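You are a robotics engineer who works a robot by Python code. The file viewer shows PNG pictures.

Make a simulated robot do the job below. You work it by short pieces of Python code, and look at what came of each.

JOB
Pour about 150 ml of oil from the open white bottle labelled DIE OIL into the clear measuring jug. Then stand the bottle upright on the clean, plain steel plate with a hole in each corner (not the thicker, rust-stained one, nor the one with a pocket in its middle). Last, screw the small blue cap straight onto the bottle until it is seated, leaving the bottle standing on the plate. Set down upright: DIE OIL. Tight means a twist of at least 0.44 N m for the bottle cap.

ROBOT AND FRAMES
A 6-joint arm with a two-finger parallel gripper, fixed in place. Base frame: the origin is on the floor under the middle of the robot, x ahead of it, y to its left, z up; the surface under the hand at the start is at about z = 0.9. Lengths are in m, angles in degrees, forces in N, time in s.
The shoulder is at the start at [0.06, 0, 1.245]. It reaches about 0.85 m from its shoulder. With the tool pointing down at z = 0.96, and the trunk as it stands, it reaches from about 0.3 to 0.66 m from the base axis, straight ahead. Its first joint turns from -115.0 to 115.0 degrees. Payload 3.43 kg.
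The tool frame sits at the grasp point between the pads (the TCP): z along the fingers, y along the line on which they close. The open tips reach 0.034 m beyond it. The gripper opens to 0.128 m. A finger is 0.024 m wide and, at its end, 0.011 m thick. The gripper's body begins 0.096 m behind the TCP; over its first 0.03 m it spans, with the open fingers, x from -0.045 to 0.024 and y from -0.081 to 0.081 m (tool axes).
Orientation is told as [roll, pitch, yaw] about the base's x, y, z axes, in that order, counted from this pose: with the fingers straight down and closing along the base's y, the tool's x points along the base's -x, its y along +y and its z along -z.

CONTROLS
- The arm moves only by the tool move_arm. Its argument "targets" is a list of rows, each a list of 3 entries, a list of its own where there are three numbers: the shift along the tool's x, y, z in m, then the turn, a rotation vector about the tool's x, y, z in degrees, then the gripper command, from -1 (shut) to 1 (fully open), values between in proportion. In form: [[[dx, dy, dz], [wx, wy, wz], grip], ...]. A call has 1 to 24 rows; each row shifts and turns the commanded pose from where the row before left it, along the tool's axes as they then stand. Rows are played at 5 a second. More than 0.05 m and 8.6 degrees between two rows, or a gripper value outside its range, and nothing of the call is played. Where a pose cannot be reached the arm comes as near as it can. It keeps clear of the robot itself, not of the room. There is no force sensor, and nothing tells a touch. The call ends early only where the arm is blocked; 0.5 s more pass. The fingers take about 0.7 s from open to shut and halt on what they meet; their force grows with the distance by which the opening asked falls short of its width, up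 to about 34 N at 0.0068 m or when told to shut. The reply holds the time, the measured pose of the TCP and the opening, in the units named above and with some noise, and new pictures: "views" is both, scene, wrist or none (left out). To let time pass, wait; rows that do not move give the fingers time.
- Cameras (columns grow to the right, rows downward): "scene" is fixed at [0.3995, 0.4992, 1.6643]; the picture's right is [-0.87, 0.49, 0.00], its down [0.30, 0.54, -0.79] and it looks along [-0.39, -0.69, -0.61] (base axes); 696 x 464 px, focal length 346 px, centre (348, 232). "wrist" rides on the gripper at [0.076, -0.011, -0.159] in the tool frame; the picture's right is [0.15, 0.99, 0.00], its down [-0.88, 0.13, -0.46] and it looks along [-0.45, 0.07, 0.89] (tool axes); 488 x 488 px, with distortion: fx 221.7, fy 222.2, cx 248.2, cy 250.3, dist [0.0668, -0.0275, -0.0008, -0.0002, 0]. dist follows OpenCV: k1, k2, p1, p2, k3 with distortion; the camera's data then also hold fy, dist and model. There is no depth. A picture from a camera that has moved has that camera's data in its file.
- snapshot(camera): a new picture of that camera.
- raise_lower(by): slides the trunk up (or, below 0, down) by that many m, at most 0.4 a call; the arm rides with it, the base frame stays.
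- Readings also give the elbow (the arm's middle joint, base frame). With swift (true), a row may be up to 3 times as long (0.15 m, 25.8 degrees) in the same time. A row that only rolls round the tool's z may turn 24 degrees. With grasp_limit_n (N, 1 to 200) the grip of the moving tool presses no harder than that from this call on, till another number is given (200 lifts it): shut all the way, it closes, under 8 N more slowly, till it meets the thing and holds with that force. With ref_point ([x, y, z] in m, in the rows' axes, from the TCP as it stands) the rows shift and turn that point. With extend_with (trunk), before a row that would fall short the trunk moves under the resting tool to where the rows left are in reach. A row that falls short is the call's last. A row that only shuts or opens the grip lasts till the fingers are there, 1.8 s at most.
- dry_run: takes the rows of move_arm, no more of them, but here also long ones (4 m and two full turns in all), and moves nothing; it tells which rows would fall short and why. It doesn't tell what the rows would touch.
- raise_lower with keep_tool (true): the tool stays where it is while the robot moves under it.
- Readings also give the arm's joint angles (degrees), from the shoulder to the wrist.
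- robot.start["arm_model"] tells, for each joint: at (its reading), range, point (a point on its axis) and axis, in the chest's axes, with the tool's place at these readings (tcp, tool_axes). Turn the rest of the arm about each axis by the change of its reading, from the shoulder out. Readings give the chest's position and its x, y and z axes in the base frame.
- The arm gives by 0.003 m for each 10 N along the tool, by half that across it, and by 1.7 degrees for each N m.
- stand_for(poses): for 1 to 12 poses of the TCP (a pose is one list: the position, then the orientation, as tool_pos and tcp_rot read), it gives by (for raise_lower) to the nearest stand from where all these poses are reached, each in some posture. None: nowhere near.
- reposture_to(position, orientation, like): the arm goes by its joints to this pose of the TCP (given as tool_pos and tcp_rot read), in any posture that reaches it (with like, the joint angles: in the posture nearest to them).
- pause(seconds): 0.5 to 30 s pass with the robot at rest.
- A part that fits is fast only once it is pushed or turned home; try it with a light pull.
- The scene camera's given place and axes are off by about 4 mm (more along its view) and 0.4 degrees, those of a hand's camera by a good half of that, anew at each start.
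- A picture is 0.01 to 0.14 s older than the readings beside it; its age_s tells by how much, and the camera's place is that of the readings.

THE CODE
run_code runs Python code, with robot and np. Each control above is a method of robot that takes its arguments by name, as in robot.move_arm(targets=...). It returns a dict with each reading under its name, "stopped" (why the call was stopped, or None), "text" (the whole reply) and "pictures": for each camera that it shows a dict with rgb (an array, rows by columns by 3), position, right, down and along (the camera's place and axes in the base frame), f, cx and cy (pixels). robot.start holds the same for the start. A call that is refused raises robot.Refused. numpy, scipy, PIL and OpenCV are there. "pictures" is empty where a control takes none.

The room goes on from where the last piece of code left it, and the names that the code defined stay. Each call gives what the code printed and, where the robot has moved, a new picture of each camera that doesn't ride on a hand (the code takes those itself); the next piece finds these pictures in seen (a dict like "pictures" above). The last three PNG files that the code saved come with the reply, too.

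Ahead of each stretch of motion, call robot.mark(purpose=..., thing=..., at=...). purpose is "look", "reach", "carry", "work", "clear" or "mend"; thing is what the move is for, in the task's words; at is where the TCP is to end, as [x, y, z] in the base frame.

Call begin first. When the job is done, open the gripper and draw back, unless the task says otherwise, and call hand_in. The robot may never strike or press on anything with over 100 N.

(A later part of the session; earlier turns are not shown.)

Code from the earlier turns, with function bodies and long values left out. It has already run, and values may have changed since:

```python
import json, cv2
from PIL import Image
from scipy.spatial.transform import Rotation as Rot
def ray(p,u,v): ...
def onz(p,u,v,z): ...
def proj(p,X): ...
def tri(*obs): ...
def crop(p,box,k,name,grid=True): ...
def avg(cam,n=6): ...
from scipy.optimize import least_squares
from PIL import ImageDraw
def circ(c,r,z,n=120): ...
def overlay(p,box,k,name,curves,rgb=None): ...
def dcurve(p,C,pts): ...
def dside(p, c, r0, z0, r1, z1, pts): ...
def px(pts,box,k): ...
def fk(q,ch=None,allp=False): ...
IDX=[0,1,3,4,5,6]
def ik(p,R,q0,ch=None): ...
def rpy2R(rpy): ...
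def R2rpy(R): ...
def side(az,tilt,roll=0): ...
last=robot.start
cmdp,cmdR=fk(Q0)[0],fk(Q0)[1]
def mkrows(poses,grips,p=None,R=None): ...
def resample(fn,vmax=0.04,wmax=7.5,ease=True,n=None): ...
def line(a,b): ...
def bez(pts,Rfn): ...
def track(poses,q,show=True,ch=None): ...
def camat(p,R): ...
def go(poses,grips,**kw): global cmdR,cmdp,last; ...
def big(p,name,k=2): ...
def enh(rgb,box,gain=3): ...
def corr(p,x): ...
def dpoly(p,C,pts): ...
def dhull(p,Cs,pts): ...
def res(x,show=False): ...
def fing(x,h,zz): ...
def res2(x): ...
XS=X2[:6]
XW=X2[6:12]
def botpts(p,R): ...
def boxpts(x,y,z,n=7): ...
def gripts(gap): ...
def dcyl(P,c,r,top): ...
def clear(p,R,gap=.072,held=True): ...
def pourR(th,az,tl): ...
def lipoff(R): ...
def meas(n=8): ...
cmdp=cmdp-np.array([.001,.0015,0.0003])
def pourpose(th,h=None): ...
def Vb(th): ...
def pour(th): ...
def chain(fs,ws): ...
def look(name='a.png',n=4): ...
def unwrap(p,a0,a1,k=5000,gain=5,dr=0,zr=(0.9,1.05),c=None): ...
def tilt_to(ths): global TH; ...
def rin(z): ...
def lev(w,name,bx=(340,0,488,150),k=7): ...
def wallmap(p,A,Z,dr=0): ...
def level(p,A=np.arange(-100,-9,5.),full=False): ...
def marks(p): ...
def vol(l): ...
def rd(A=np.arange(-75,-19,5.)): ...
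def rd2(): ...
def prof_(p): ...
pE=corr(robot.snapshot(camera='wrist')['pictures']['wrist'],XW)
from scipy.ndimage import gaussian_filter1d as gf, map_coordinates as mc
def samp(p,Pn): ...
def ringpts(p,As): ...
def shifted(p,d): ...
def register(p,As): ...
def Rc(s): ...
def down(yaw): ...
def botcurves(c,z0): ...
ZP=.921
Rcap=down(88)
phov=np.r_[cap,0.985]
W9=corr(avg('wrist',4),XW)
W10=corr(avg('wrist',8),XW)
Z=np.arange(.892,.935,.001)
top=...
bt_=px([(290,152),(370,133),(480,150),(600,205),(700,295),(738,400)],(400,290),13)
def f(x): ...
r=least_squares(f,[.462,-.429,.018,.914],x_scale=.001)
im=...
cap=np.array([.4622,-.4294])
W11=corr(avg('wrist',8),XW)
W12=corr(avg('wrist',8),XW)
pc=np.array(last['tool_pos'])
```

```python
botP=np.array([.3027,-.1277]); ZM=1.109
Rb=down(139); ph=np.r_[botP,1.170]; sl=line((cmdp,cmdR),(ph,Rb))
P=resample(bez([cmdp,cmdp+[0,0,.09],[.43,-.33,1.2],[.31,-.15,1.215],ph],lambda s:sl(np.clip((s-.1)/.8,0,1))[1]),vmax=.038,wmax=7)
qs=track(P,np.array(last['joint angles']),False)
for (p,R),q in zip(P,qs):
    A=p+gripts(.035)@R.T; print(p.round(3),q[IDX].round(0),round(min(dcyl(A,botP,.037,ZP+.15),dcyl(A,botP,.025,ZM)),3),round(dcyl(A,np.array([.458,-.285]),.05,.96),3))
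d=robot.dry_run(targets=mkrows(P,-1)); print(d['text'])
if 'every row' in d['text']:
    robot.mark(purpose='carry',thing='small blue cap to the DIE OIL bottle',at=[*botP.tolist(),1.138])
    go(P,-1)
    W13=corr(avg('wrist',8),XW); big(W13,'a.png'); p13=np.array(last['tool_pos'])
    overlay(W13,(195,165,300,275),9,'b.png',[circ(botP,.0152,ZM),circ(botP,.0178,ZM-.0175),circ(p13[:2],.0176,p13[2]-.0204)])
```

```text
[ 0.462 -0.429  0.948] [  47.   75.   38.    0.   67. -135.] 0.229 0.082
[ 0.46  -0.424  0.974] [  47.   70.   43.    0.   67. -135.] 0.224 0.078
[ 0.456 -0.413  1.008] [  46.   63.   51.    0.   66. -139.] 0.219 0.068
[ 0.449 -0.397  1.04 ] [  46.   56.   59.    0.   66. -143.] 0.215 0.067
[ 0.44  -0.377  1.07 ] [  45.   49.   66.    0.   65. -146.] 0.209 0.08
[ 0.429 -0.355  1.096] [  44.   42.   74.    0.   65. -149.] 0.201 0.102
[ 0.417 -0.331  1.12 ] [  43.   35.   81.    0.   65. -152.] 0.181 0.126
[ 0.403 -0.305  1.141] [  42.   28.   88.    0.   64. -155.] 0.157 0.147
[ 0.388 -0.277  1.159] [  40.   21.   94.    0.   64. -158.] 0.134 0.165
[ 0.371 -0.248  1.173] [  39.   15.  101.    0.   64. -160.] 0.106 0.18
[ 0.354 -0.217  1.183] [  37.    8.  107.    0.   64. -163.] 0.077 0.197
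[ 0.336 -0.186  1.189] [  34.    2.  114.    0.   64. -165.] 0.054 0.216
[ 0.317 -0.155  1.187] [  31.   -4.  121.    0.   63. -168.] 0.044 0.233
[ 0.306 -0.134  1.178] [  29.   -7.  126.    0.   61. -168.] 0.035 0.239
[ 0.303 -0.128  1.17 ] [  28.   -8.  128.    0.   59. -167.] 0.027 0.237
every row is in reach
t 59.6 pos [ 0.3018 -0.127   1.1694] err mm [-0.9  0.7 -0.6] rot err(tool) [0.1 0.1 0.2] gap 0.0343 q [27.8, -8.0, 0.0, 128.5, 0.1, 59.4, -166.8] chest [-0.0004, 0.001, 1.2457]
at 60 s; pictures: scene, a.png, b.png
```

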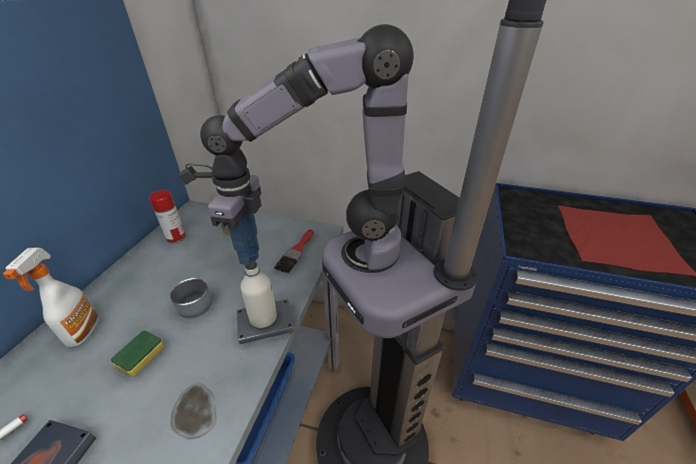

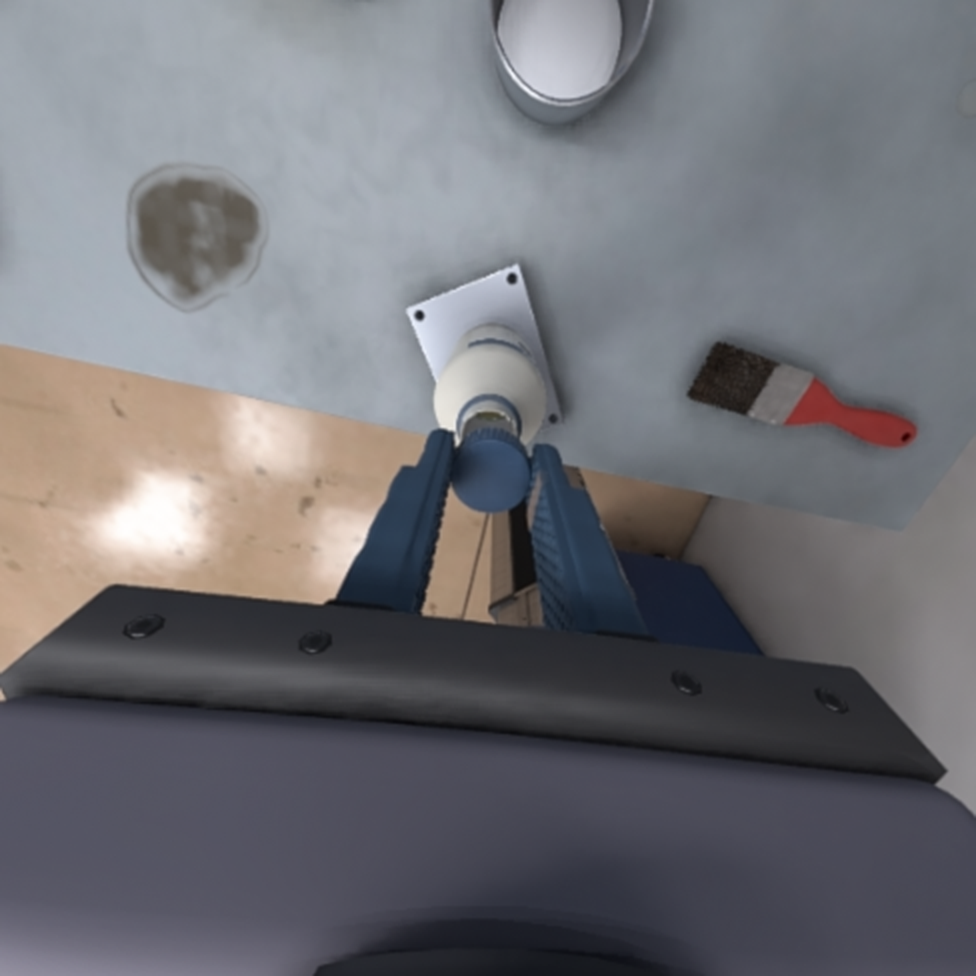

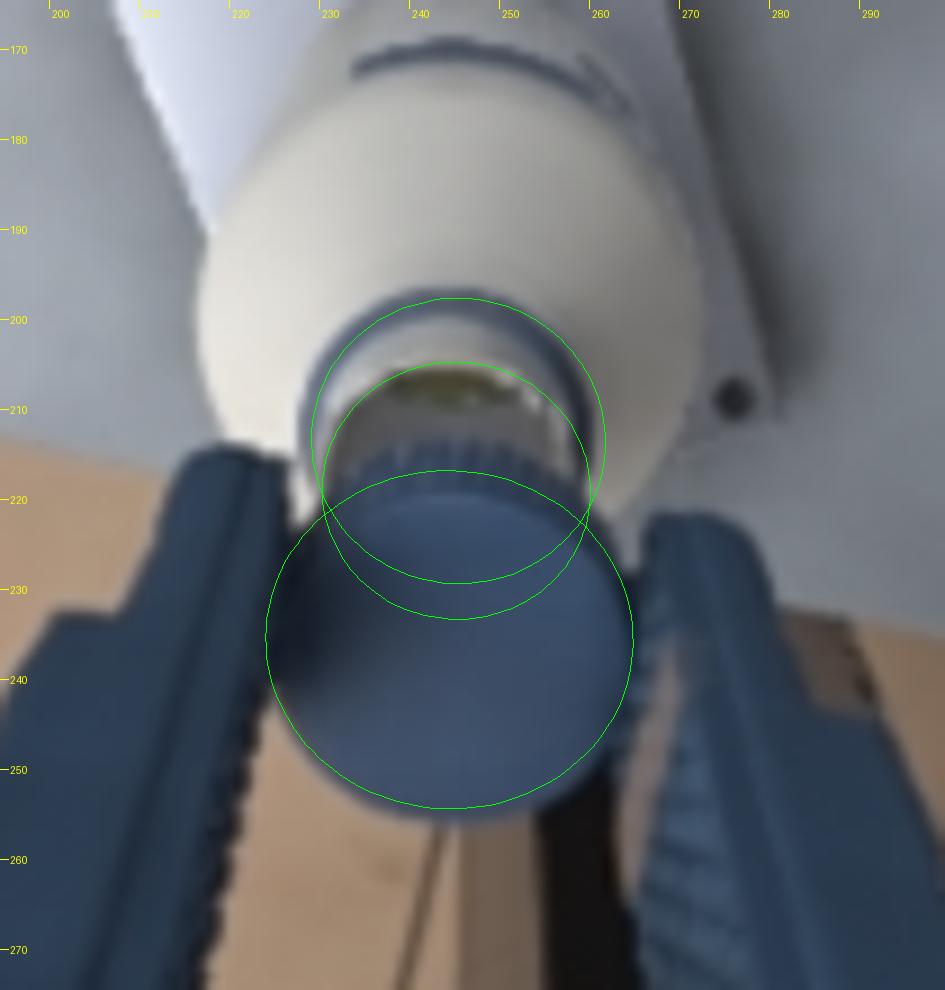

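```python
def edgepts(p,c,r0,z,As,sign=1,span=.003,ch=None):
    out=[]
    for a in np.radians(As):
        rr=np.arange(r0-span,r0+span,.00005); col,uv=samp(p,np.stack([c[0]+rr*np.cos(a),c[1]+rr*np.sin(a),np.full(len(rr),z)],1))
        y=col.sum(1) if ch is None else col@np.array(ch); gr=gf(y,4,order=1)*sign; out.append(uv[gr.argmax()])
    return np.array(out)
def fitcirc(p,pts,c,r0,z,free_r=True):
    f=(lambda x:dpoly(p,circ(x[:2],x[2],z),pts)) if free_r else (lambda x:dpoly(p,circ(x[:2],r0,z),pts))
    r=least_squares(f,[c[0],c[1],r0] if free_r else list(c),x_scale=.001,loss='soft_l1',f_scale=.3); return r.x,np.abs(r.fun).mean().round(2)
camaz=139+180
rp=edgepts(W13,botP+[.001,0],.0178,ZM-.0175,camaz+np.arange(-100,101,8),1); print('ring',fitcirc(W13,rp,botP,.0178,ZM-.0175))
sp=edgepts(W13,botP,.036,ZP+.122,camaz+np.r_[np.arange(60,100,6)],-1); sp2=edgepts(W13,botP,.036,ZP+.122,camaz-np.r_[np.arange(60,100,6)],-1)
cp=edgepts(W13,p13[:2],.0176,p13[2]-.0204,camaz+180+np.arange(-55,12,6),1); 
cb=edgepts(W13,p13[:2],.0176,p13[2]-.0354,camaz+np.arange(-40,41,8),1,ch=[1,0,-1])
ct=edgepts(W13,p13[:2],.0165,p13[2]-.0204,camaz+np.arange(-30,41,8),-1,span=.002)
im=crop(W13,(215,185,275,265),12,'a.png'); d=ImageDraw.Draw(im)
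for Pn in (rp,cp,cb,ct,sp,sp2):
    for u,v in Pn: x,y=(u-215+.5)*12,(v-185+.5)*12; d.ellipse([x-2,y-2,x+2,y+2],fill=(255,0,0))
im.save('a.png')
def f(x): return np.r_[dpoly(W13,circ(x[:2],.0177,p13[2]-.0204),cp),dpoly(W13,circ(x[:2],.0177,p13[2]-.0354),cb)]
r=least_squares(f,p13[:2],x_scale=.001); print('cap',r.x,r.fun.round(1), 'in tool',Rb.T@np.r_[r.x-p13[:2],0])
# neck in side picture W9
n9=px([(172,143),(840,266)],(225,40),10); rg=px([(68,603),(100,645),(200,697),(350,742),(500,768),(660,781),(760,765),(790,728)],(225,40),10)
mid=np.mean(n9,0); print('mouth',tri((W9,*mid),(W13,244.0,218.3)))
```

```text
ring (array([ 0.3045, -0.127 ,  0.0178]), np.float64(0.12))
cap [ 0.3001 -0.1263] [-0.3 -0.1 -0.2 -0.2 -0.2 -0.2  0.  -0.1 -0.1 -0.4 -0.7 -0.5 -0.3 -0.4
 -0.7 -0.1 -0.8 -0.2 -0.2  0.5 -0.5  0.1  0.1] in tool [-0.0018  0.0005  0.    ]
mouth (array([ 0.3033, -0.1271,  1.1089]), [0.0011, 0.0011])
at 60 s; pictures: a.png
```

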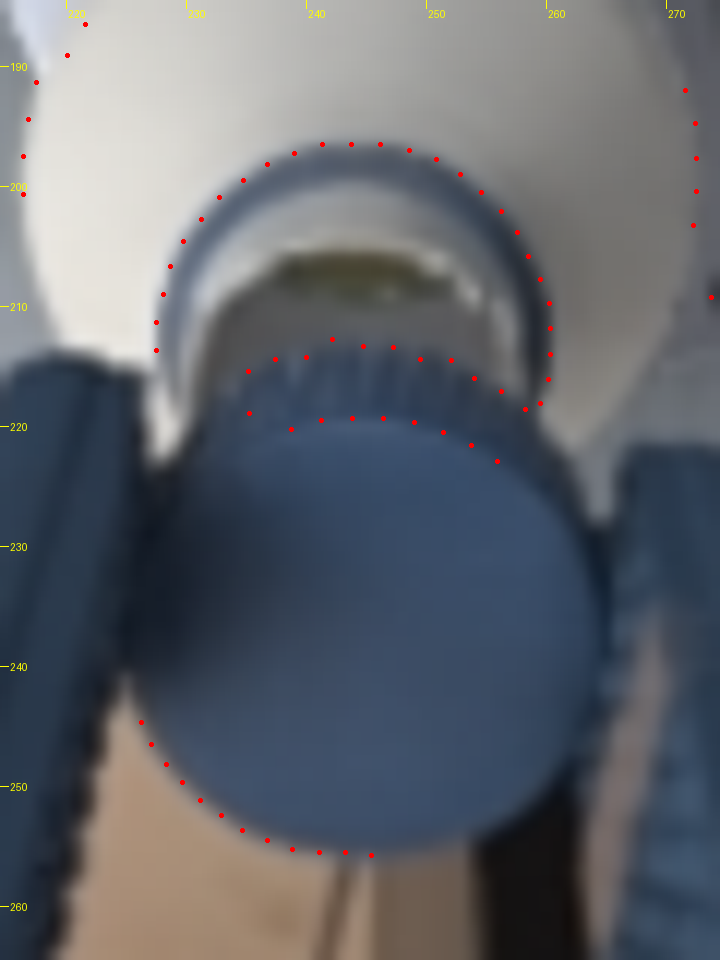

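```python
c0=cmdp.copy(); sh=np.array([.0040,-.0007])
go([(np.r_[c0[:2]+sh*k,z],Rb) for k,z in ((.5,1.165),(.9,1.157),(1,1.151),(1,1.1485))],-1)
def align(name='a.png'):
    w=corr(avg('wrist',8),XW); p=np.array(last['tool_pos']); R=rpy2R(last['tcp_rot']); az=np.degrees(np.arctan2(R[1,0],R[0,0]))
    rp=edgepts(w,[.3045,-.127],.0178,ZM-.0175,az+np.arange(-64,65,8),1); rc,e=fitcirc(w,rp,botP,.0178,ZM-.0175,False)
    cc=p+R@np.array([-.0018,.0005,.0204]); print('ring',rc,e,'cap',cc,'shift mm',((rc-cc[:2])*1000).round(1))
    overlay(w,(205,185,285,265),11,name,[circ(rc,.0178,ZM-.0175),circ(cc,.0177,cc[2]),circ(cc,.0177,cc[2]-.015)])
    return w,rc,cc
W14,rc,cc=align(); S14=corr(avg('scene',8),XS); crop(S14,(225,235,280,295),14,'b.png')
```

```text
t 60.8 pos [ 0.3083 -0.1281  1.1465] err mm [ 1.6  0.3 -2. ] rot err(tool) [0.1 0.1 0.2] gap 0.0343 q [27.4, -4.8, 0.0, 129.8, 0.1, 54.9, -166.4] chest [-0.0003, 0.001, 1.2457]
ring [ 0.304  -0.1272] 0.17 cap [ 0.3067 -0.1273  1.1261] shift mm [-2.6  0.1]
at 61 s; pictures: scene, a.png, b.png
```

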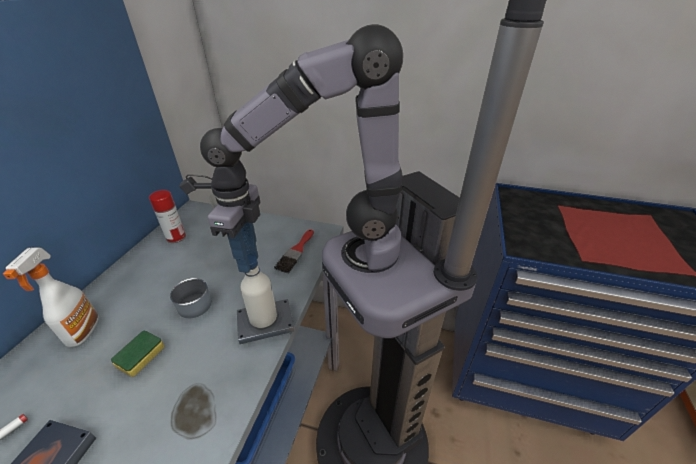

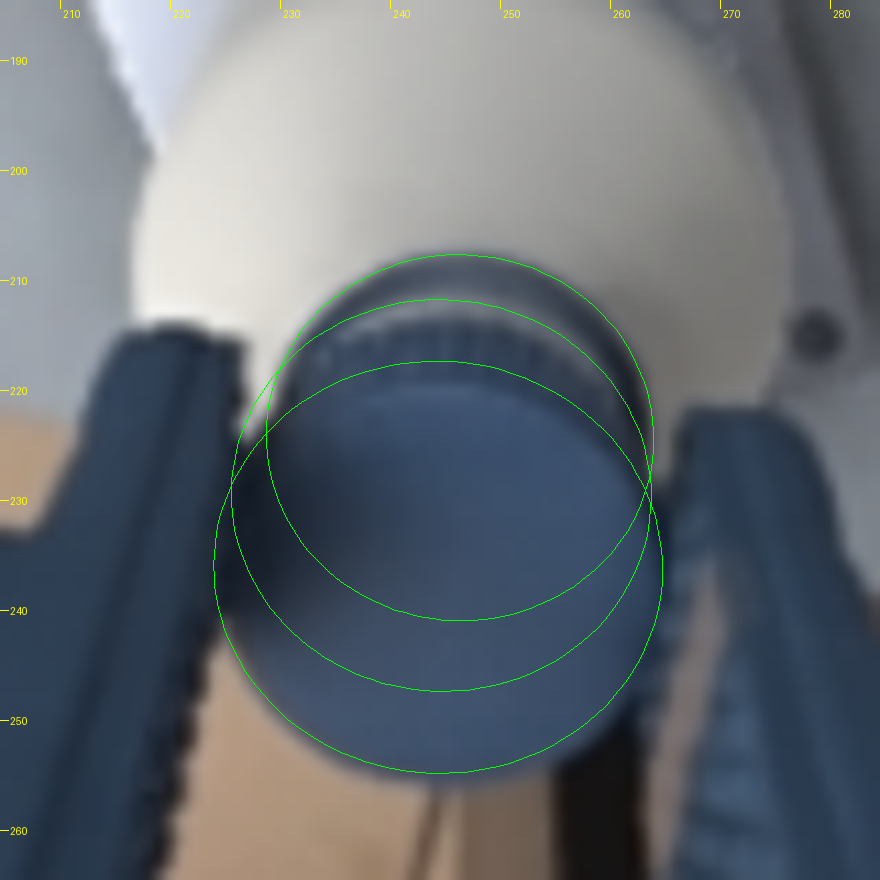

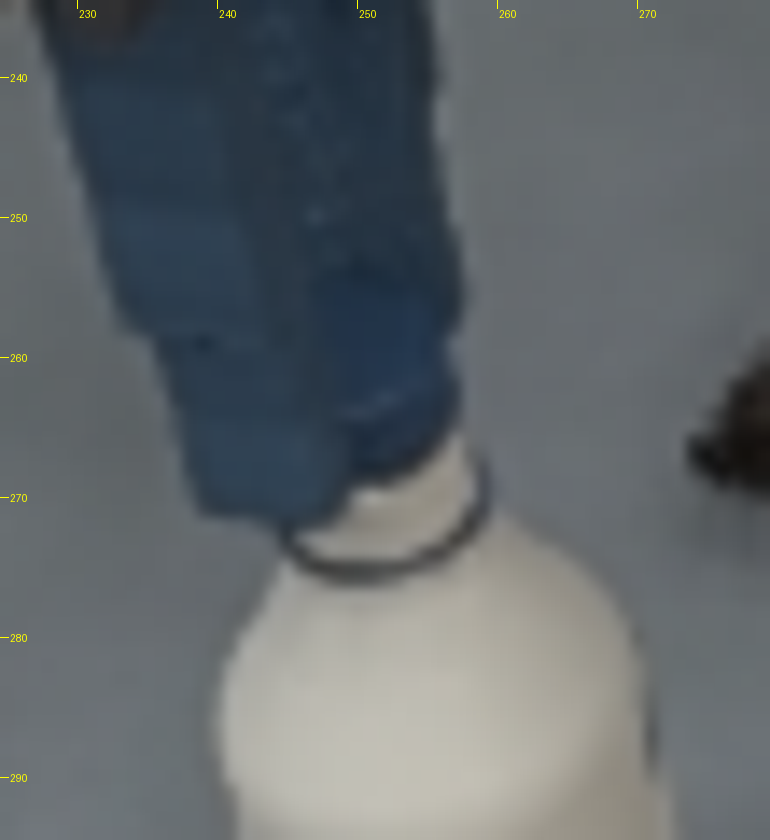

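```python
def M_(w): return np.stack([w['right'],w['down'],w['along']],1)
def f(x): return np.r_[dpoly(W13,circ(x[:2],x[2],p13[2]-.0204),cp),dpoly(W13,circ(x[:2],x[2],p13[2]-.0354),cb)]
r=least_squares(f,[*p13[:2],.0177],x_scale=.001); print(r.x,r.fun.round(1))
capcam=M_(W13).T@(np.r_[r.x[:2],p13[2]-.0204]-W13['position']); CR=r.x[2]
print(W13['position']-p13,W14['position']-np.array(last['tool_pos']))
def align(name='a.png',w=None):
    w=corr(avg('wrist',8),XW) if w is None else w
    cc=w['position']+M_(w)@capcam; az=np.degrees(np.arctan2(*(w['position']-cc)[1::-1]))
    rp=edgepts(w,[.3042,-.127],.0178,ZM-.0175,az+np.arange(-64,65,8),1); rc,e=fitcirc(w,rp,botP,.0178,ZM-.0175,False)
    print('ring',rc,e,'cap top',cc,'shift mm',((rc-cc[:2])*1000).round(1))
    overlay(w,(205,185,285,265),11,name,[circ(rc,.0178,ZM-.0175),circ(cc,CR,cc[2]),circ(cc,CR,cc[2]-.015)])
    return w,rc,cc
align('b.png',W13); W14,rc,cc=align()
overlay(S14,(225,235,280,295),14,'b.png',[circ(rc,.0178,ZM-.0175),circ(cc,CR,cc[2]),circ(cc,CR,cc[2]-.015)])
```

```text
[ 0.3004 -0.126   0.0174] [-0.2 -0.1 -0.1 -0.1 -0.  -0.   0.2  0.2  0.3 -0.  -0.3 -0.   0.2 -0.
 -0.3  0.2 -0.5  0.1 -0.   0.7 -0.4  0.1  0.1]
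[ 0.0633 -0.0446  0.1553] [ 0.0625 -0.0447  0.156 ]
ring [ 0.3045 -0.1271] 0.13 cap top [ 0.3004 -0.126   1.149 ] shift mm [ 4.1 -1. ]
ring [ 0.304  -0.1273] 0.15 cap top [ 0.3059 -0.1269  1.127 ] shift mm [-1.9 -0.4]
at 61 s; pictures: a.png, b.png
```

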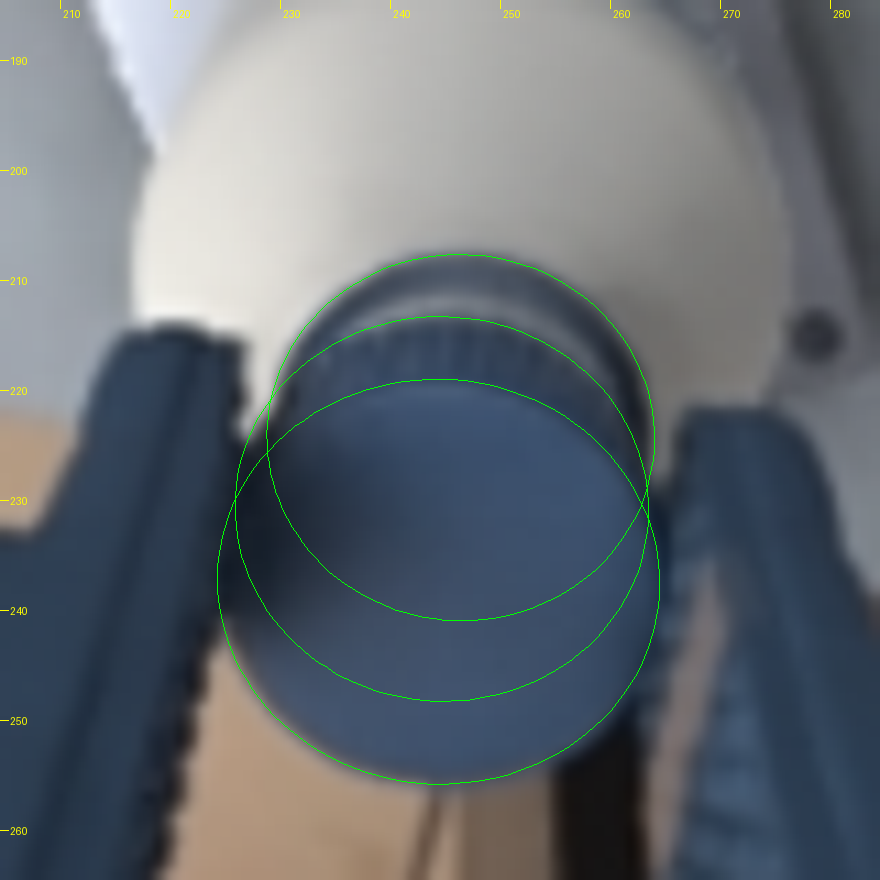

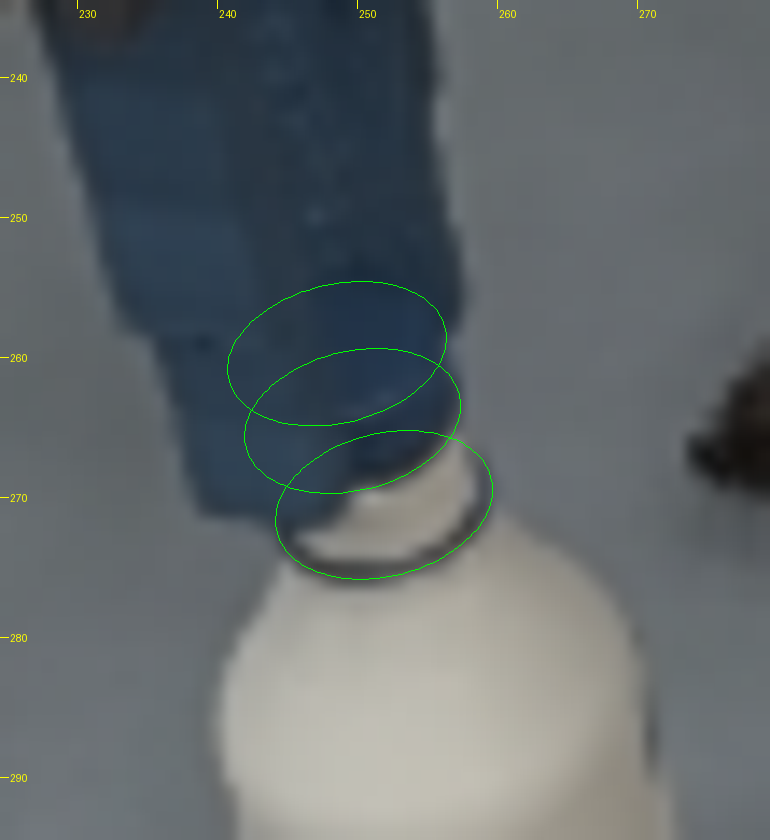

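```python
c0=cmdp.copy(); sh=np.array([-.0019,-.0004])
go([(np.r_[c0[:2]+sh*k,z],Rb) for k,z in ((1,1.148),(1,1.1465),(1,1.144),(1,1.1415))],-1)
W15,rc,cc=align(); S15=corr(avg('scene',8),XS); overlay(S15,(225,235,280,295),14,'b.png',[circ(rc,.0178,ZM-.0175),circ(cc,CR,cc[2]-.015)])
```

```text
t 61.8 pos [ 0.3051 -0.128   1.1398] err mm [ 0.3  0.8 -1.7] rot err(tool) [0.1 0.1 0.2] gap 0.0343 q [27.6, -4.4, 0.0, 131.0, 0.1, 53.3, -166.6] chest [-0.0002, 0.0009, 1.2457]
ring [ 0.3031 -0.128 ] 0.15 cap top [ 0.3033 -0.1278  1.1201] shift mm [-0.2 -0.2]
at 62 s; pictures: scene, a.png, b.png
```

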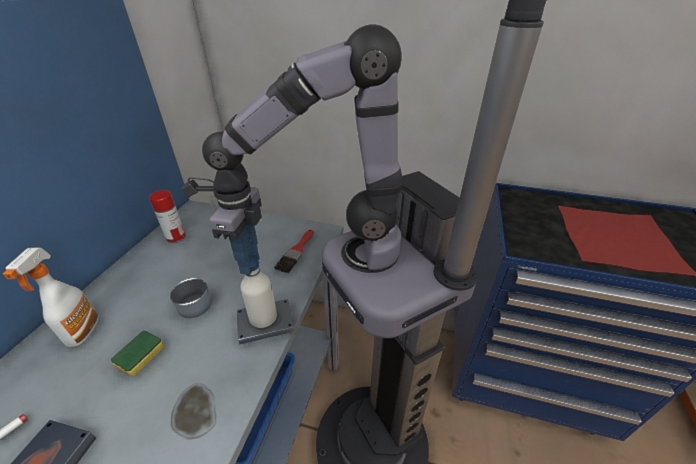

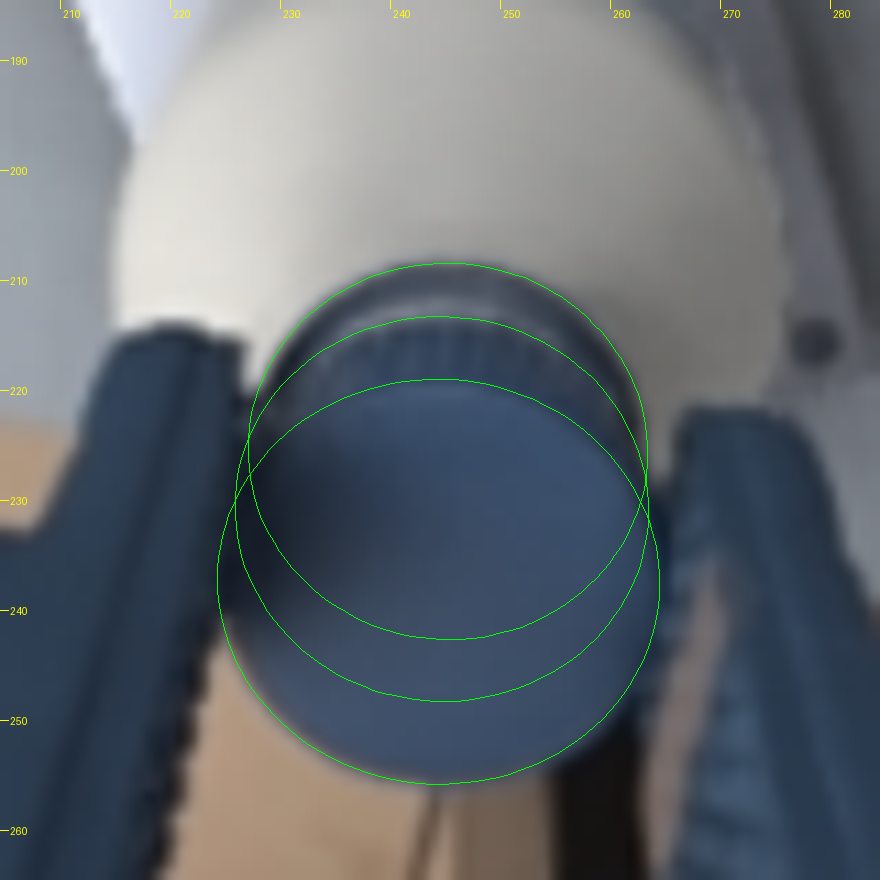

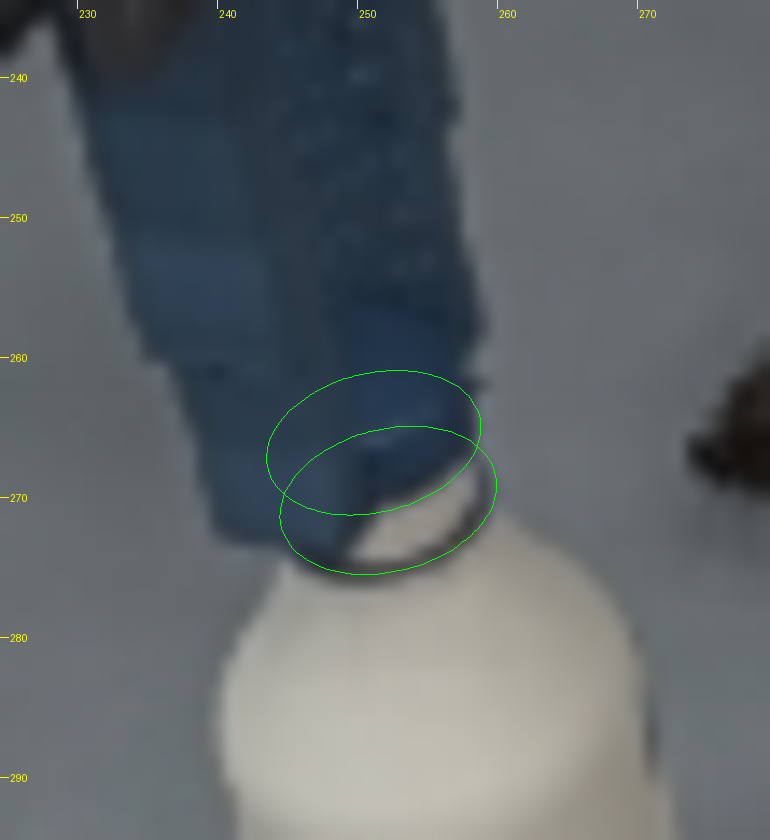

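```python
go([(np.r_[cmdp[:2],z],Rb) for z in (1.139,1.1365,1.134)],-1)
W16,rc,cc=align(); S16=corr(avg('scene',8),XS); crop(S16,(225,235,280,295),14,'b.png')
```

```text
t 62.5 pos [ 0.306  -0.1284  1.1329] err mm [ 1.2  0.4 -1.1] rot err(tool) [-0.   0.1  0.2] gap 0.0343 q [27.8, -3.6, 0.0, 131.6, 0.0, 51.9, -166.7] chest [-0.0003, 0.0011, 1.2458]
ring [ 0.3034 -0.1279] 0.06 cap top [ 0.3038 -0.1276  1.114 ] shift mm [-0.4 -0.2]
at 63 s; pictures: scene, a.png, b.png
```

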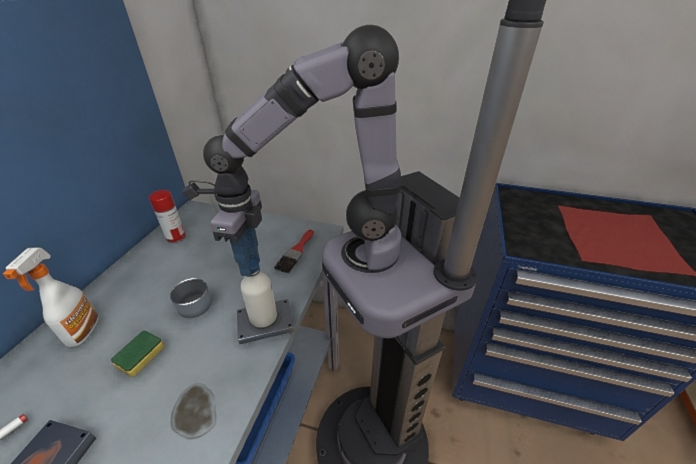

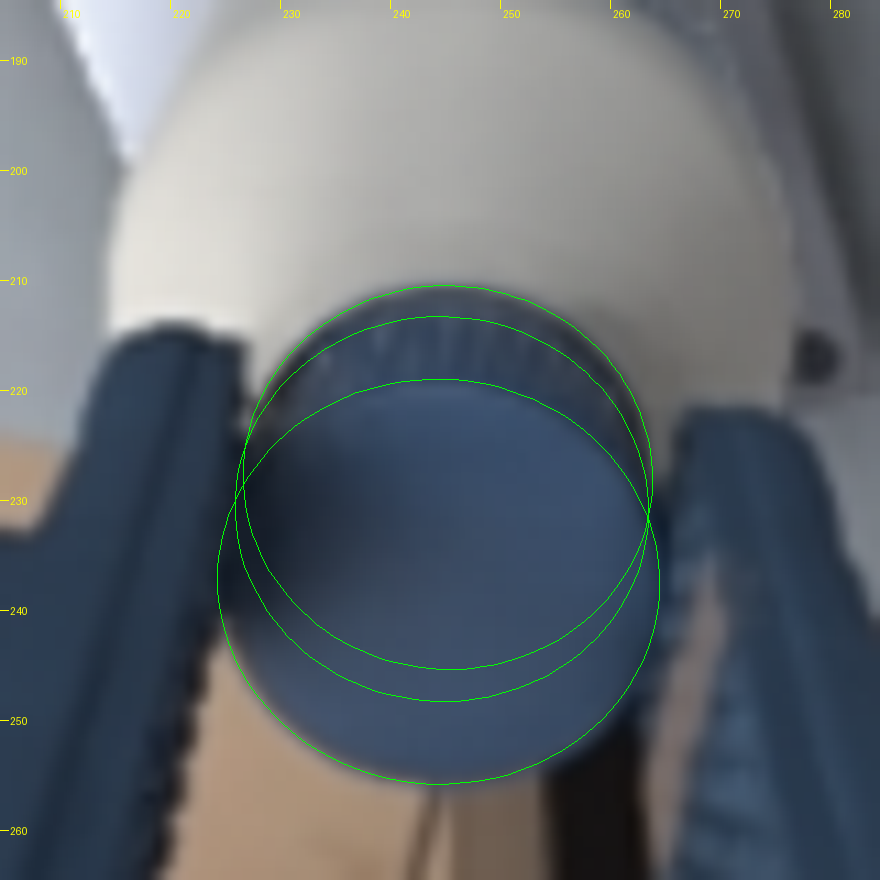

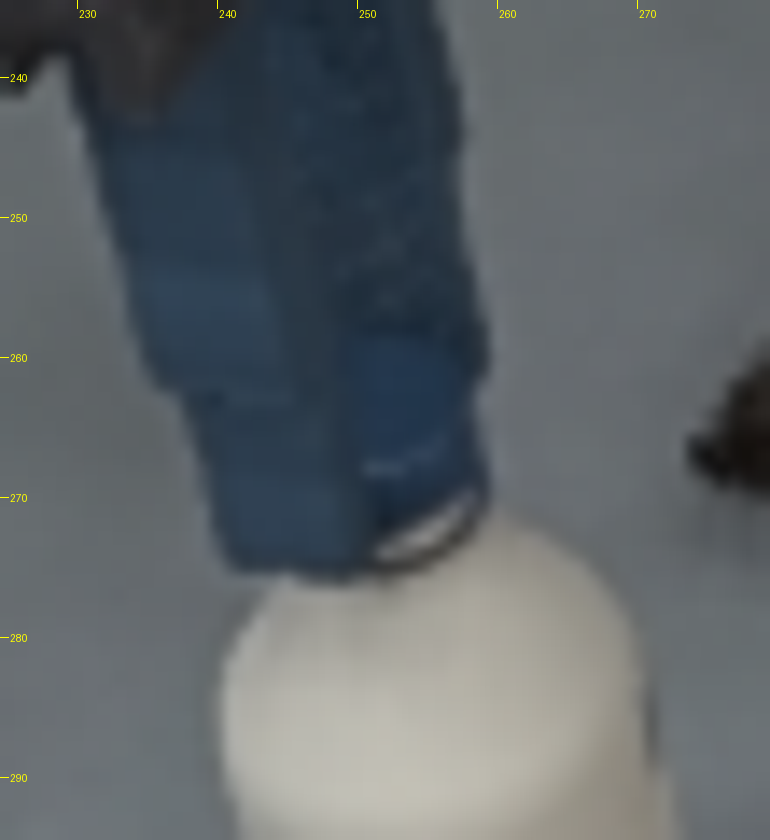

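```python
off=np.array([-.0015,0,0]); axis=(cmdp+cmdR@off)[:2]-np.array([.0002,.0001]); YAW=139.; ZC=cmdp[2]
def spose(yaw,z):
    R=down(yaw); return np.r_[axis,z]-R@off,R
def state(n='a.png'):
    w=corr(avg('wrist',6),XW); s=corr(avg('scene',10),XS); cc=w['position']+M_(w)@capcam
    Mw=M_(w)@CAMR0.T; e=Rot.from_matrix(cmdR.T@Mw).as_rotvec(degrees=True)
    print('cap top',cc,'cmd z',round(cmdp[2],4),'dz mm',round((cc[2]+.0204-cmdp[2])*1000,1),'rot err',e.round(2))
    a=crop(w,(190,150,310,280),6,'a.png'); b=crop(s,(225,245,300,350),8,'b.png')
    o=Image.new('RGB',(a.width+b.width,max(a.height,b.height))); o.paste(a,(0,0)); o.paste(b,(a.width,0)); o.save(n)
    import os; os.remove('b.png')
    return w,s
CAMR0=Rb.T@np.mean([M_(x) for x in (W13,W14,W15)],0)
w,s=state('c.png')
robot.mark(purpose='work',thing='screw the blue cap onto the bottle',at=[*axis.tolist(),1.130])
ys=139-np.cumsum([0,4,8]+[8.4]*19+[5]); zs=np.r_[1.1315,np.linspace(1.130,1.128,len(ys)-1)]
go([spose(y,z) for y,z in zip(ys,zs)],-1); YAW=ys[-1]; ZC=zs[-1]; print(YAW)
W17,S17=state()
```

```text
cap top [ 0.3038 -0.1276  1.114 ] cmd z 1.134 dz mm 0.4 rot err [-0.02 -0.01  0.01]
t 67.6 pos [ 0.3013 -0.1275  1.1319] err mm [-1.  -0.5  3.9] rot err(tool) [ 0.3 -0.1 -0.2] gap 0.0343 q [27.4, -3.9, 0.0, 132.4, -0.2, 51.5, 10.2] chest [-0.0007, 0.0001, 1.2453]
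-37.60000000000005
cap top [ 0.3017 -0.1264  1.1118] cmd z 1.128 dz mm 4.2 rot err [ 0.08 -0.13 -0.28]
at 68 s; pictures: scene, c.png, a.png
```

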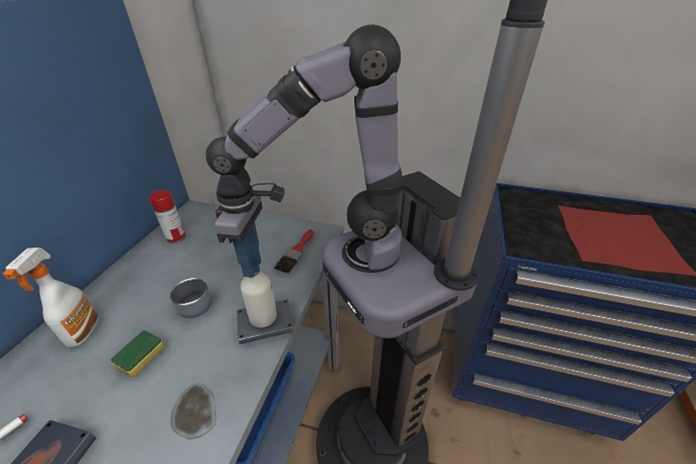

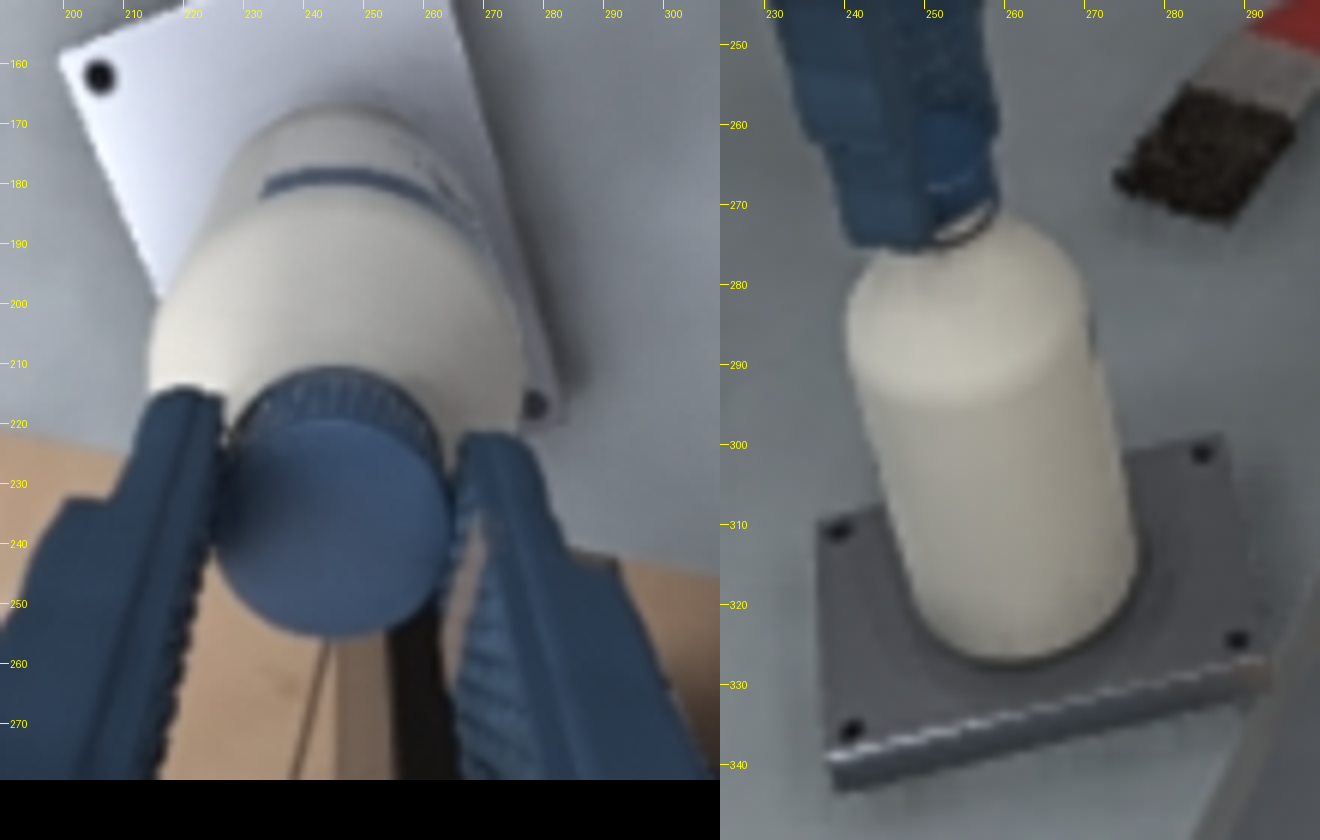

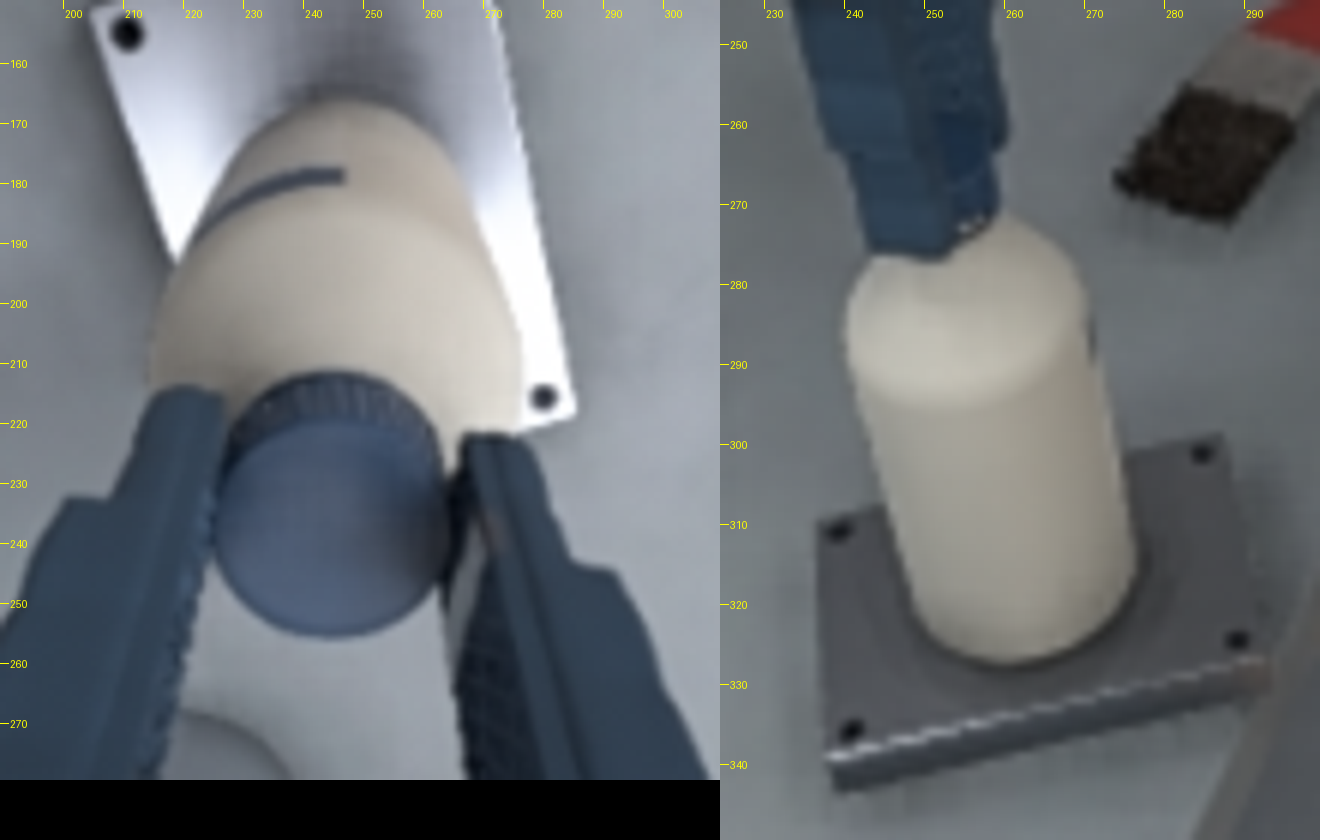

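```python
def turn(steps,z1,nz=None):
    global YAW,ZC
    ys=YAW-np.cumsum(steps); n=len(ys); nz=n if nz is None else nz
    zs=np.interp(np.arange(1,n+1),[0,nz],[ZC,z1])
    go([spose(y,z) for y,z in zip(ys,zs)],-1); YAW=ys[-1]; ZC=zs[-1]; print('turned',139-YAW)
turn([5]+[8.4]*10+[5],1.1235)
W18,S18=state()
```

```text
t 70.3 pos [ 0.304  -0.1266  1.1308] err mm [-0.5  0.2  7.3] rot err(tool) [ 0.   0.  -0.8] gap 0.0343 q [27.4, -3.1, 0.0, 131.8, 0.0, 51.4, 103.5] chest [-0.001, 0.0002, 1.2454]
turned 270.6000000000001
cap top [ 0.3023 -0.1283  1.1106] cmd z 1.1235 dz mm 7.5 rot err [-0.13 -0.11 -0.81]
at 70 s; pictures: scene, a.png
```

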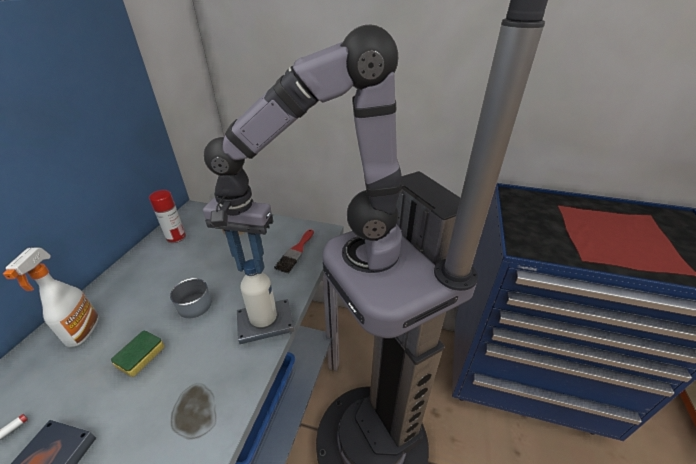

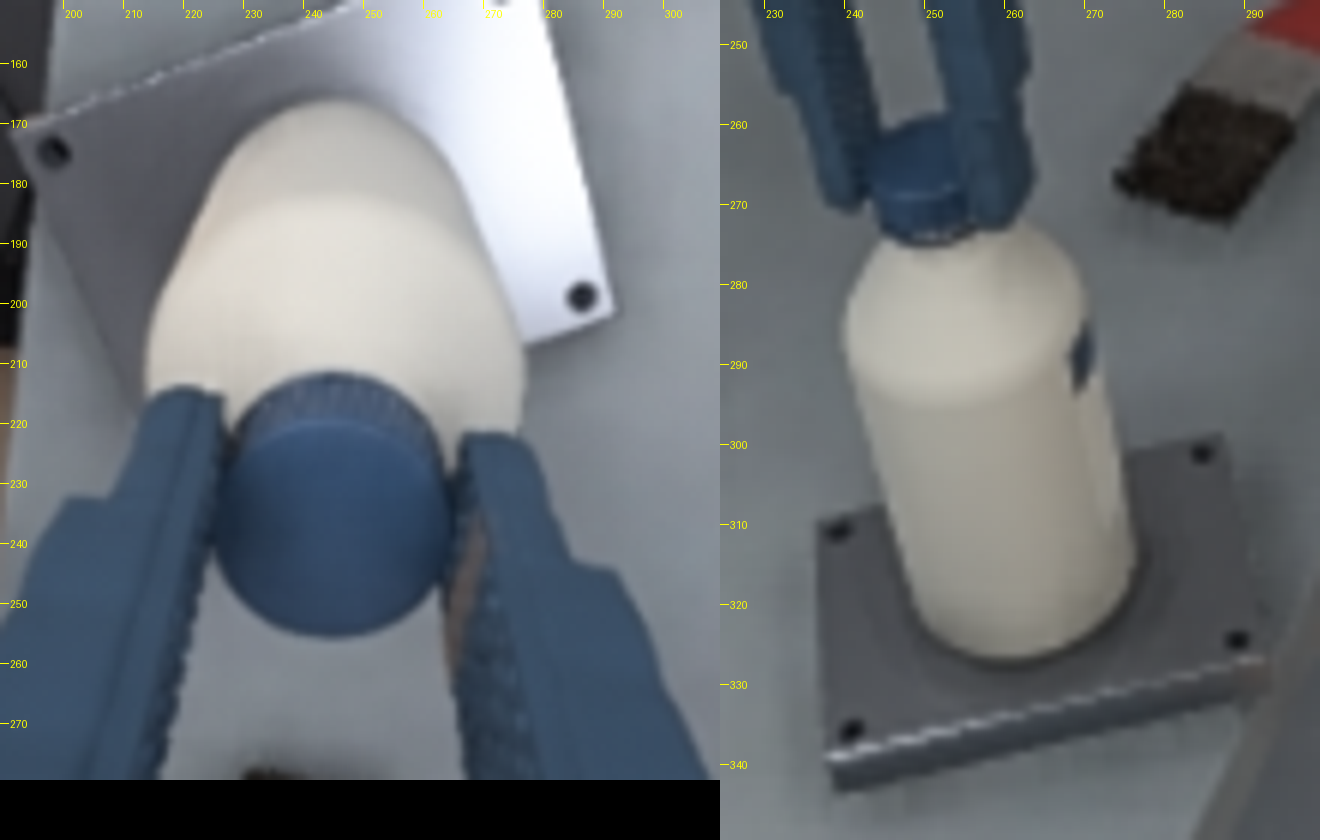

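```python
def capimg(w):
    cc=w['position']+M_(w)@capcam; az=np.degrees(np.arctan2(*(w['position']-cc)[1::-1]))
    e=edgepts(w,cc,.0174,cc[2],az+180+np.arange(-30,31,6),1); return e.mean(0).round(2)
print([capimg(x) for x in (W16,W17,W18)])
turn([0,0,1,3,4,4,3],1.1175,3)
W19,S19=state(); print(capimg(W19))
```

```text
[array([243.54, 254.75]), array([243.6 , 255.14]), array([243.77, 255.06])]
t 72.1 pos [ 0.3068 -0.1281  1.1302] err mm [ 2.1 -1.  12.7] rot err(tool) [-0.6  0.2 -0.7] gap 0.0343 q [27.4, -3.0, 0.0, 131.8, -0.2, 50.8, 118.6] chest [-0.0012, 0.0001, 1.2448]
turned 285.6000000000001
cap top [ 0.3039 -0.1286  1.1109] cmd z 1.1175 dz mm 13.8 rot err [-0.58  0.09 -0.89]
[244.12 255.2 ]
at 72 s; pictures: scene, a.png
```

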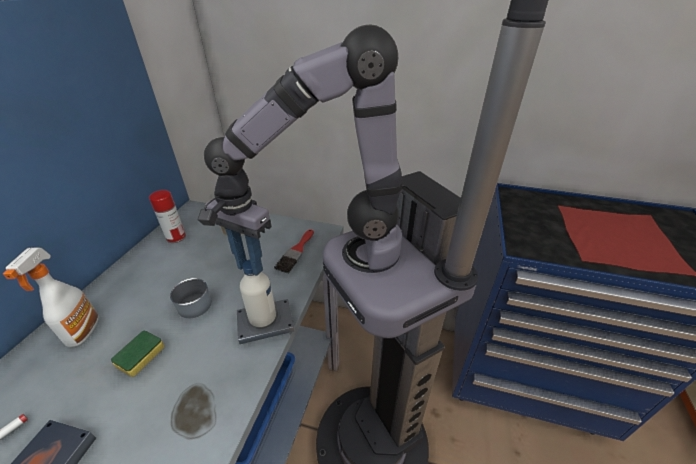

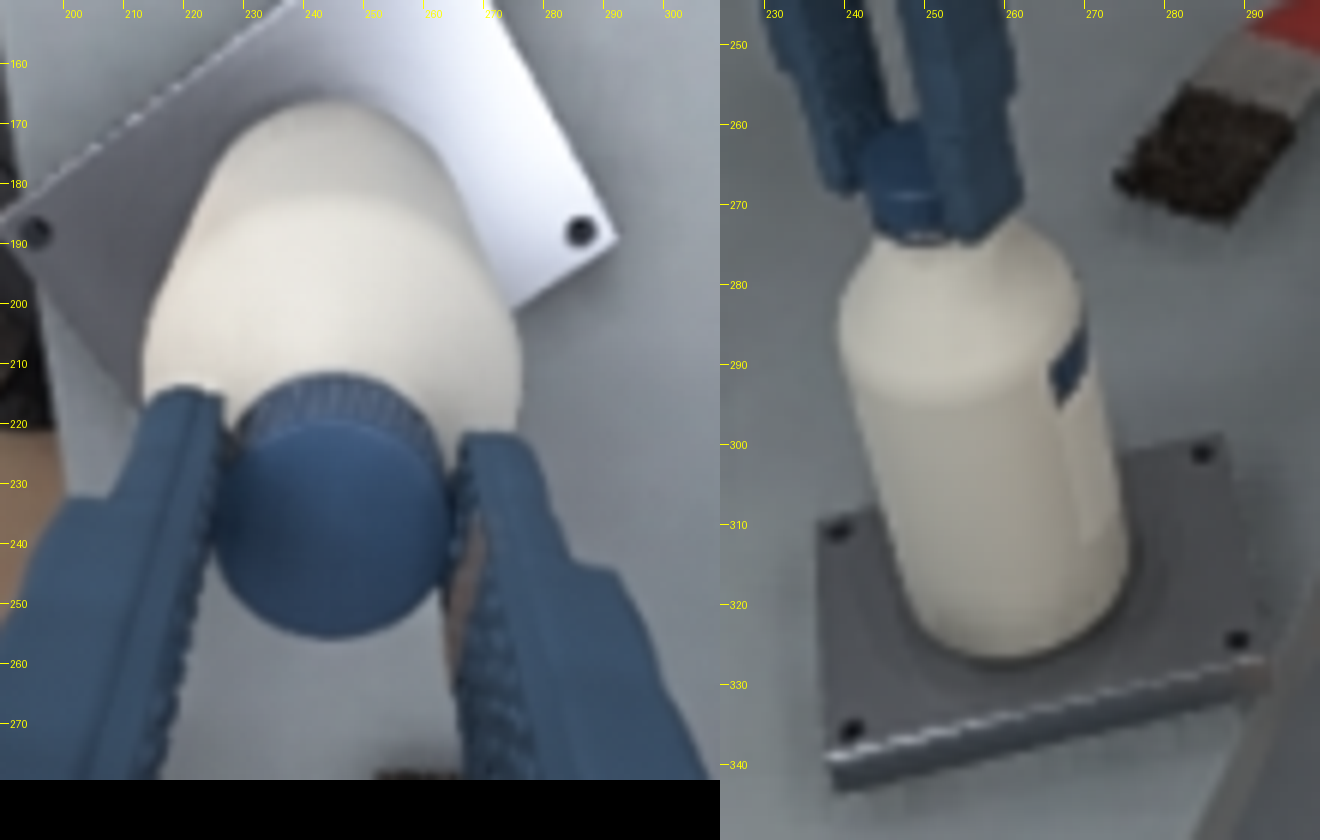

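```python
print(last['text'])
def rect(w,z=.9,k=1500,x0=-.05,y0=-.55,n=1300):
    xs=x0+np.arange(n)/k; ys=y0+np.arange(n)/k; XX,YY=np.meshgrid(xs,ys); Pn=np.stack([XX,YY,np.full_like(XX,z)],-1).reshape(-1,3)
    dep=(Pn-w['position'])@w['along']; c=(Pn-w['position'])@M_(w); rad=np.hypot(c[:,0],c[:,1])/np.maximum(dep,1e-6)
    xn=c[:,0]/dep; yn=c[:,1]/dep; r2=xn**2+yn**2; D=w['dist']; f_=1+D[0]*r2+D[1]*r2**2
    u=(w['cx']+w['f']*(xn*f_+2*D[2]*xn*yn+D[3]*(r2+2*xn**2))).reshape(n,n).astype(np.float32); v=(w['cy']+w['fy']*(yn*f_+D[2]*(r2+2*yn**2)+2*D[3]*xn*yn)).reshape(n,n).astype(np.float32)
    im=cv2.remap(w['rgb'],u,v,cv2.INTER_CUBIC); ok=(dep.reshape(n,n)>0)&(rad.reshape(n,n)<1.6)&(u>2)&(u<485)&(v>2)&(v<285+u*.1)
    im[~ok]=0; return im
ims=[rect(x)[::2,::2] for x in (W16,W17,W18,W19)]
Image.fromarray(np.vstack([np.hstack(ims[:2]),np.hstack(ims[2:])])).save('a.png')
o=np.vstack([np.hstack([W16['rgb'],W17['rgb']]),np.hstack([W18['rgb'],W19['rgb']])]); Image.fromarray(o).resize((1464,1464),Image.LANCZOS).save('b.png')
```

```text
time_s: 72.1
tool_pos: [0.3068, -0.1281, 1.1302]
tcp_rot: [0.6, 0.2, -145.9]
finger_gap: 0.0343
joint angles: [27.4, -3.0, 0.0, 131.8, -0.2, 50.8, 118.6]
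elbow: [0.0785, -0.0089, 1.5467]
joints allow a turn about the tool's z of: [50.0, -290.0]
trunk travel left (down, up): [-0.925, 0.065]
chest position: [-0.0012, 0.0001, 1.2448]
chest axes: [[1.0, 0.0, 0.0017], [0.0, 1.0, -0.0007], [-0.0017, 0.0007, 1.0]]
at 72 s; pictures: a.png, b.png
```

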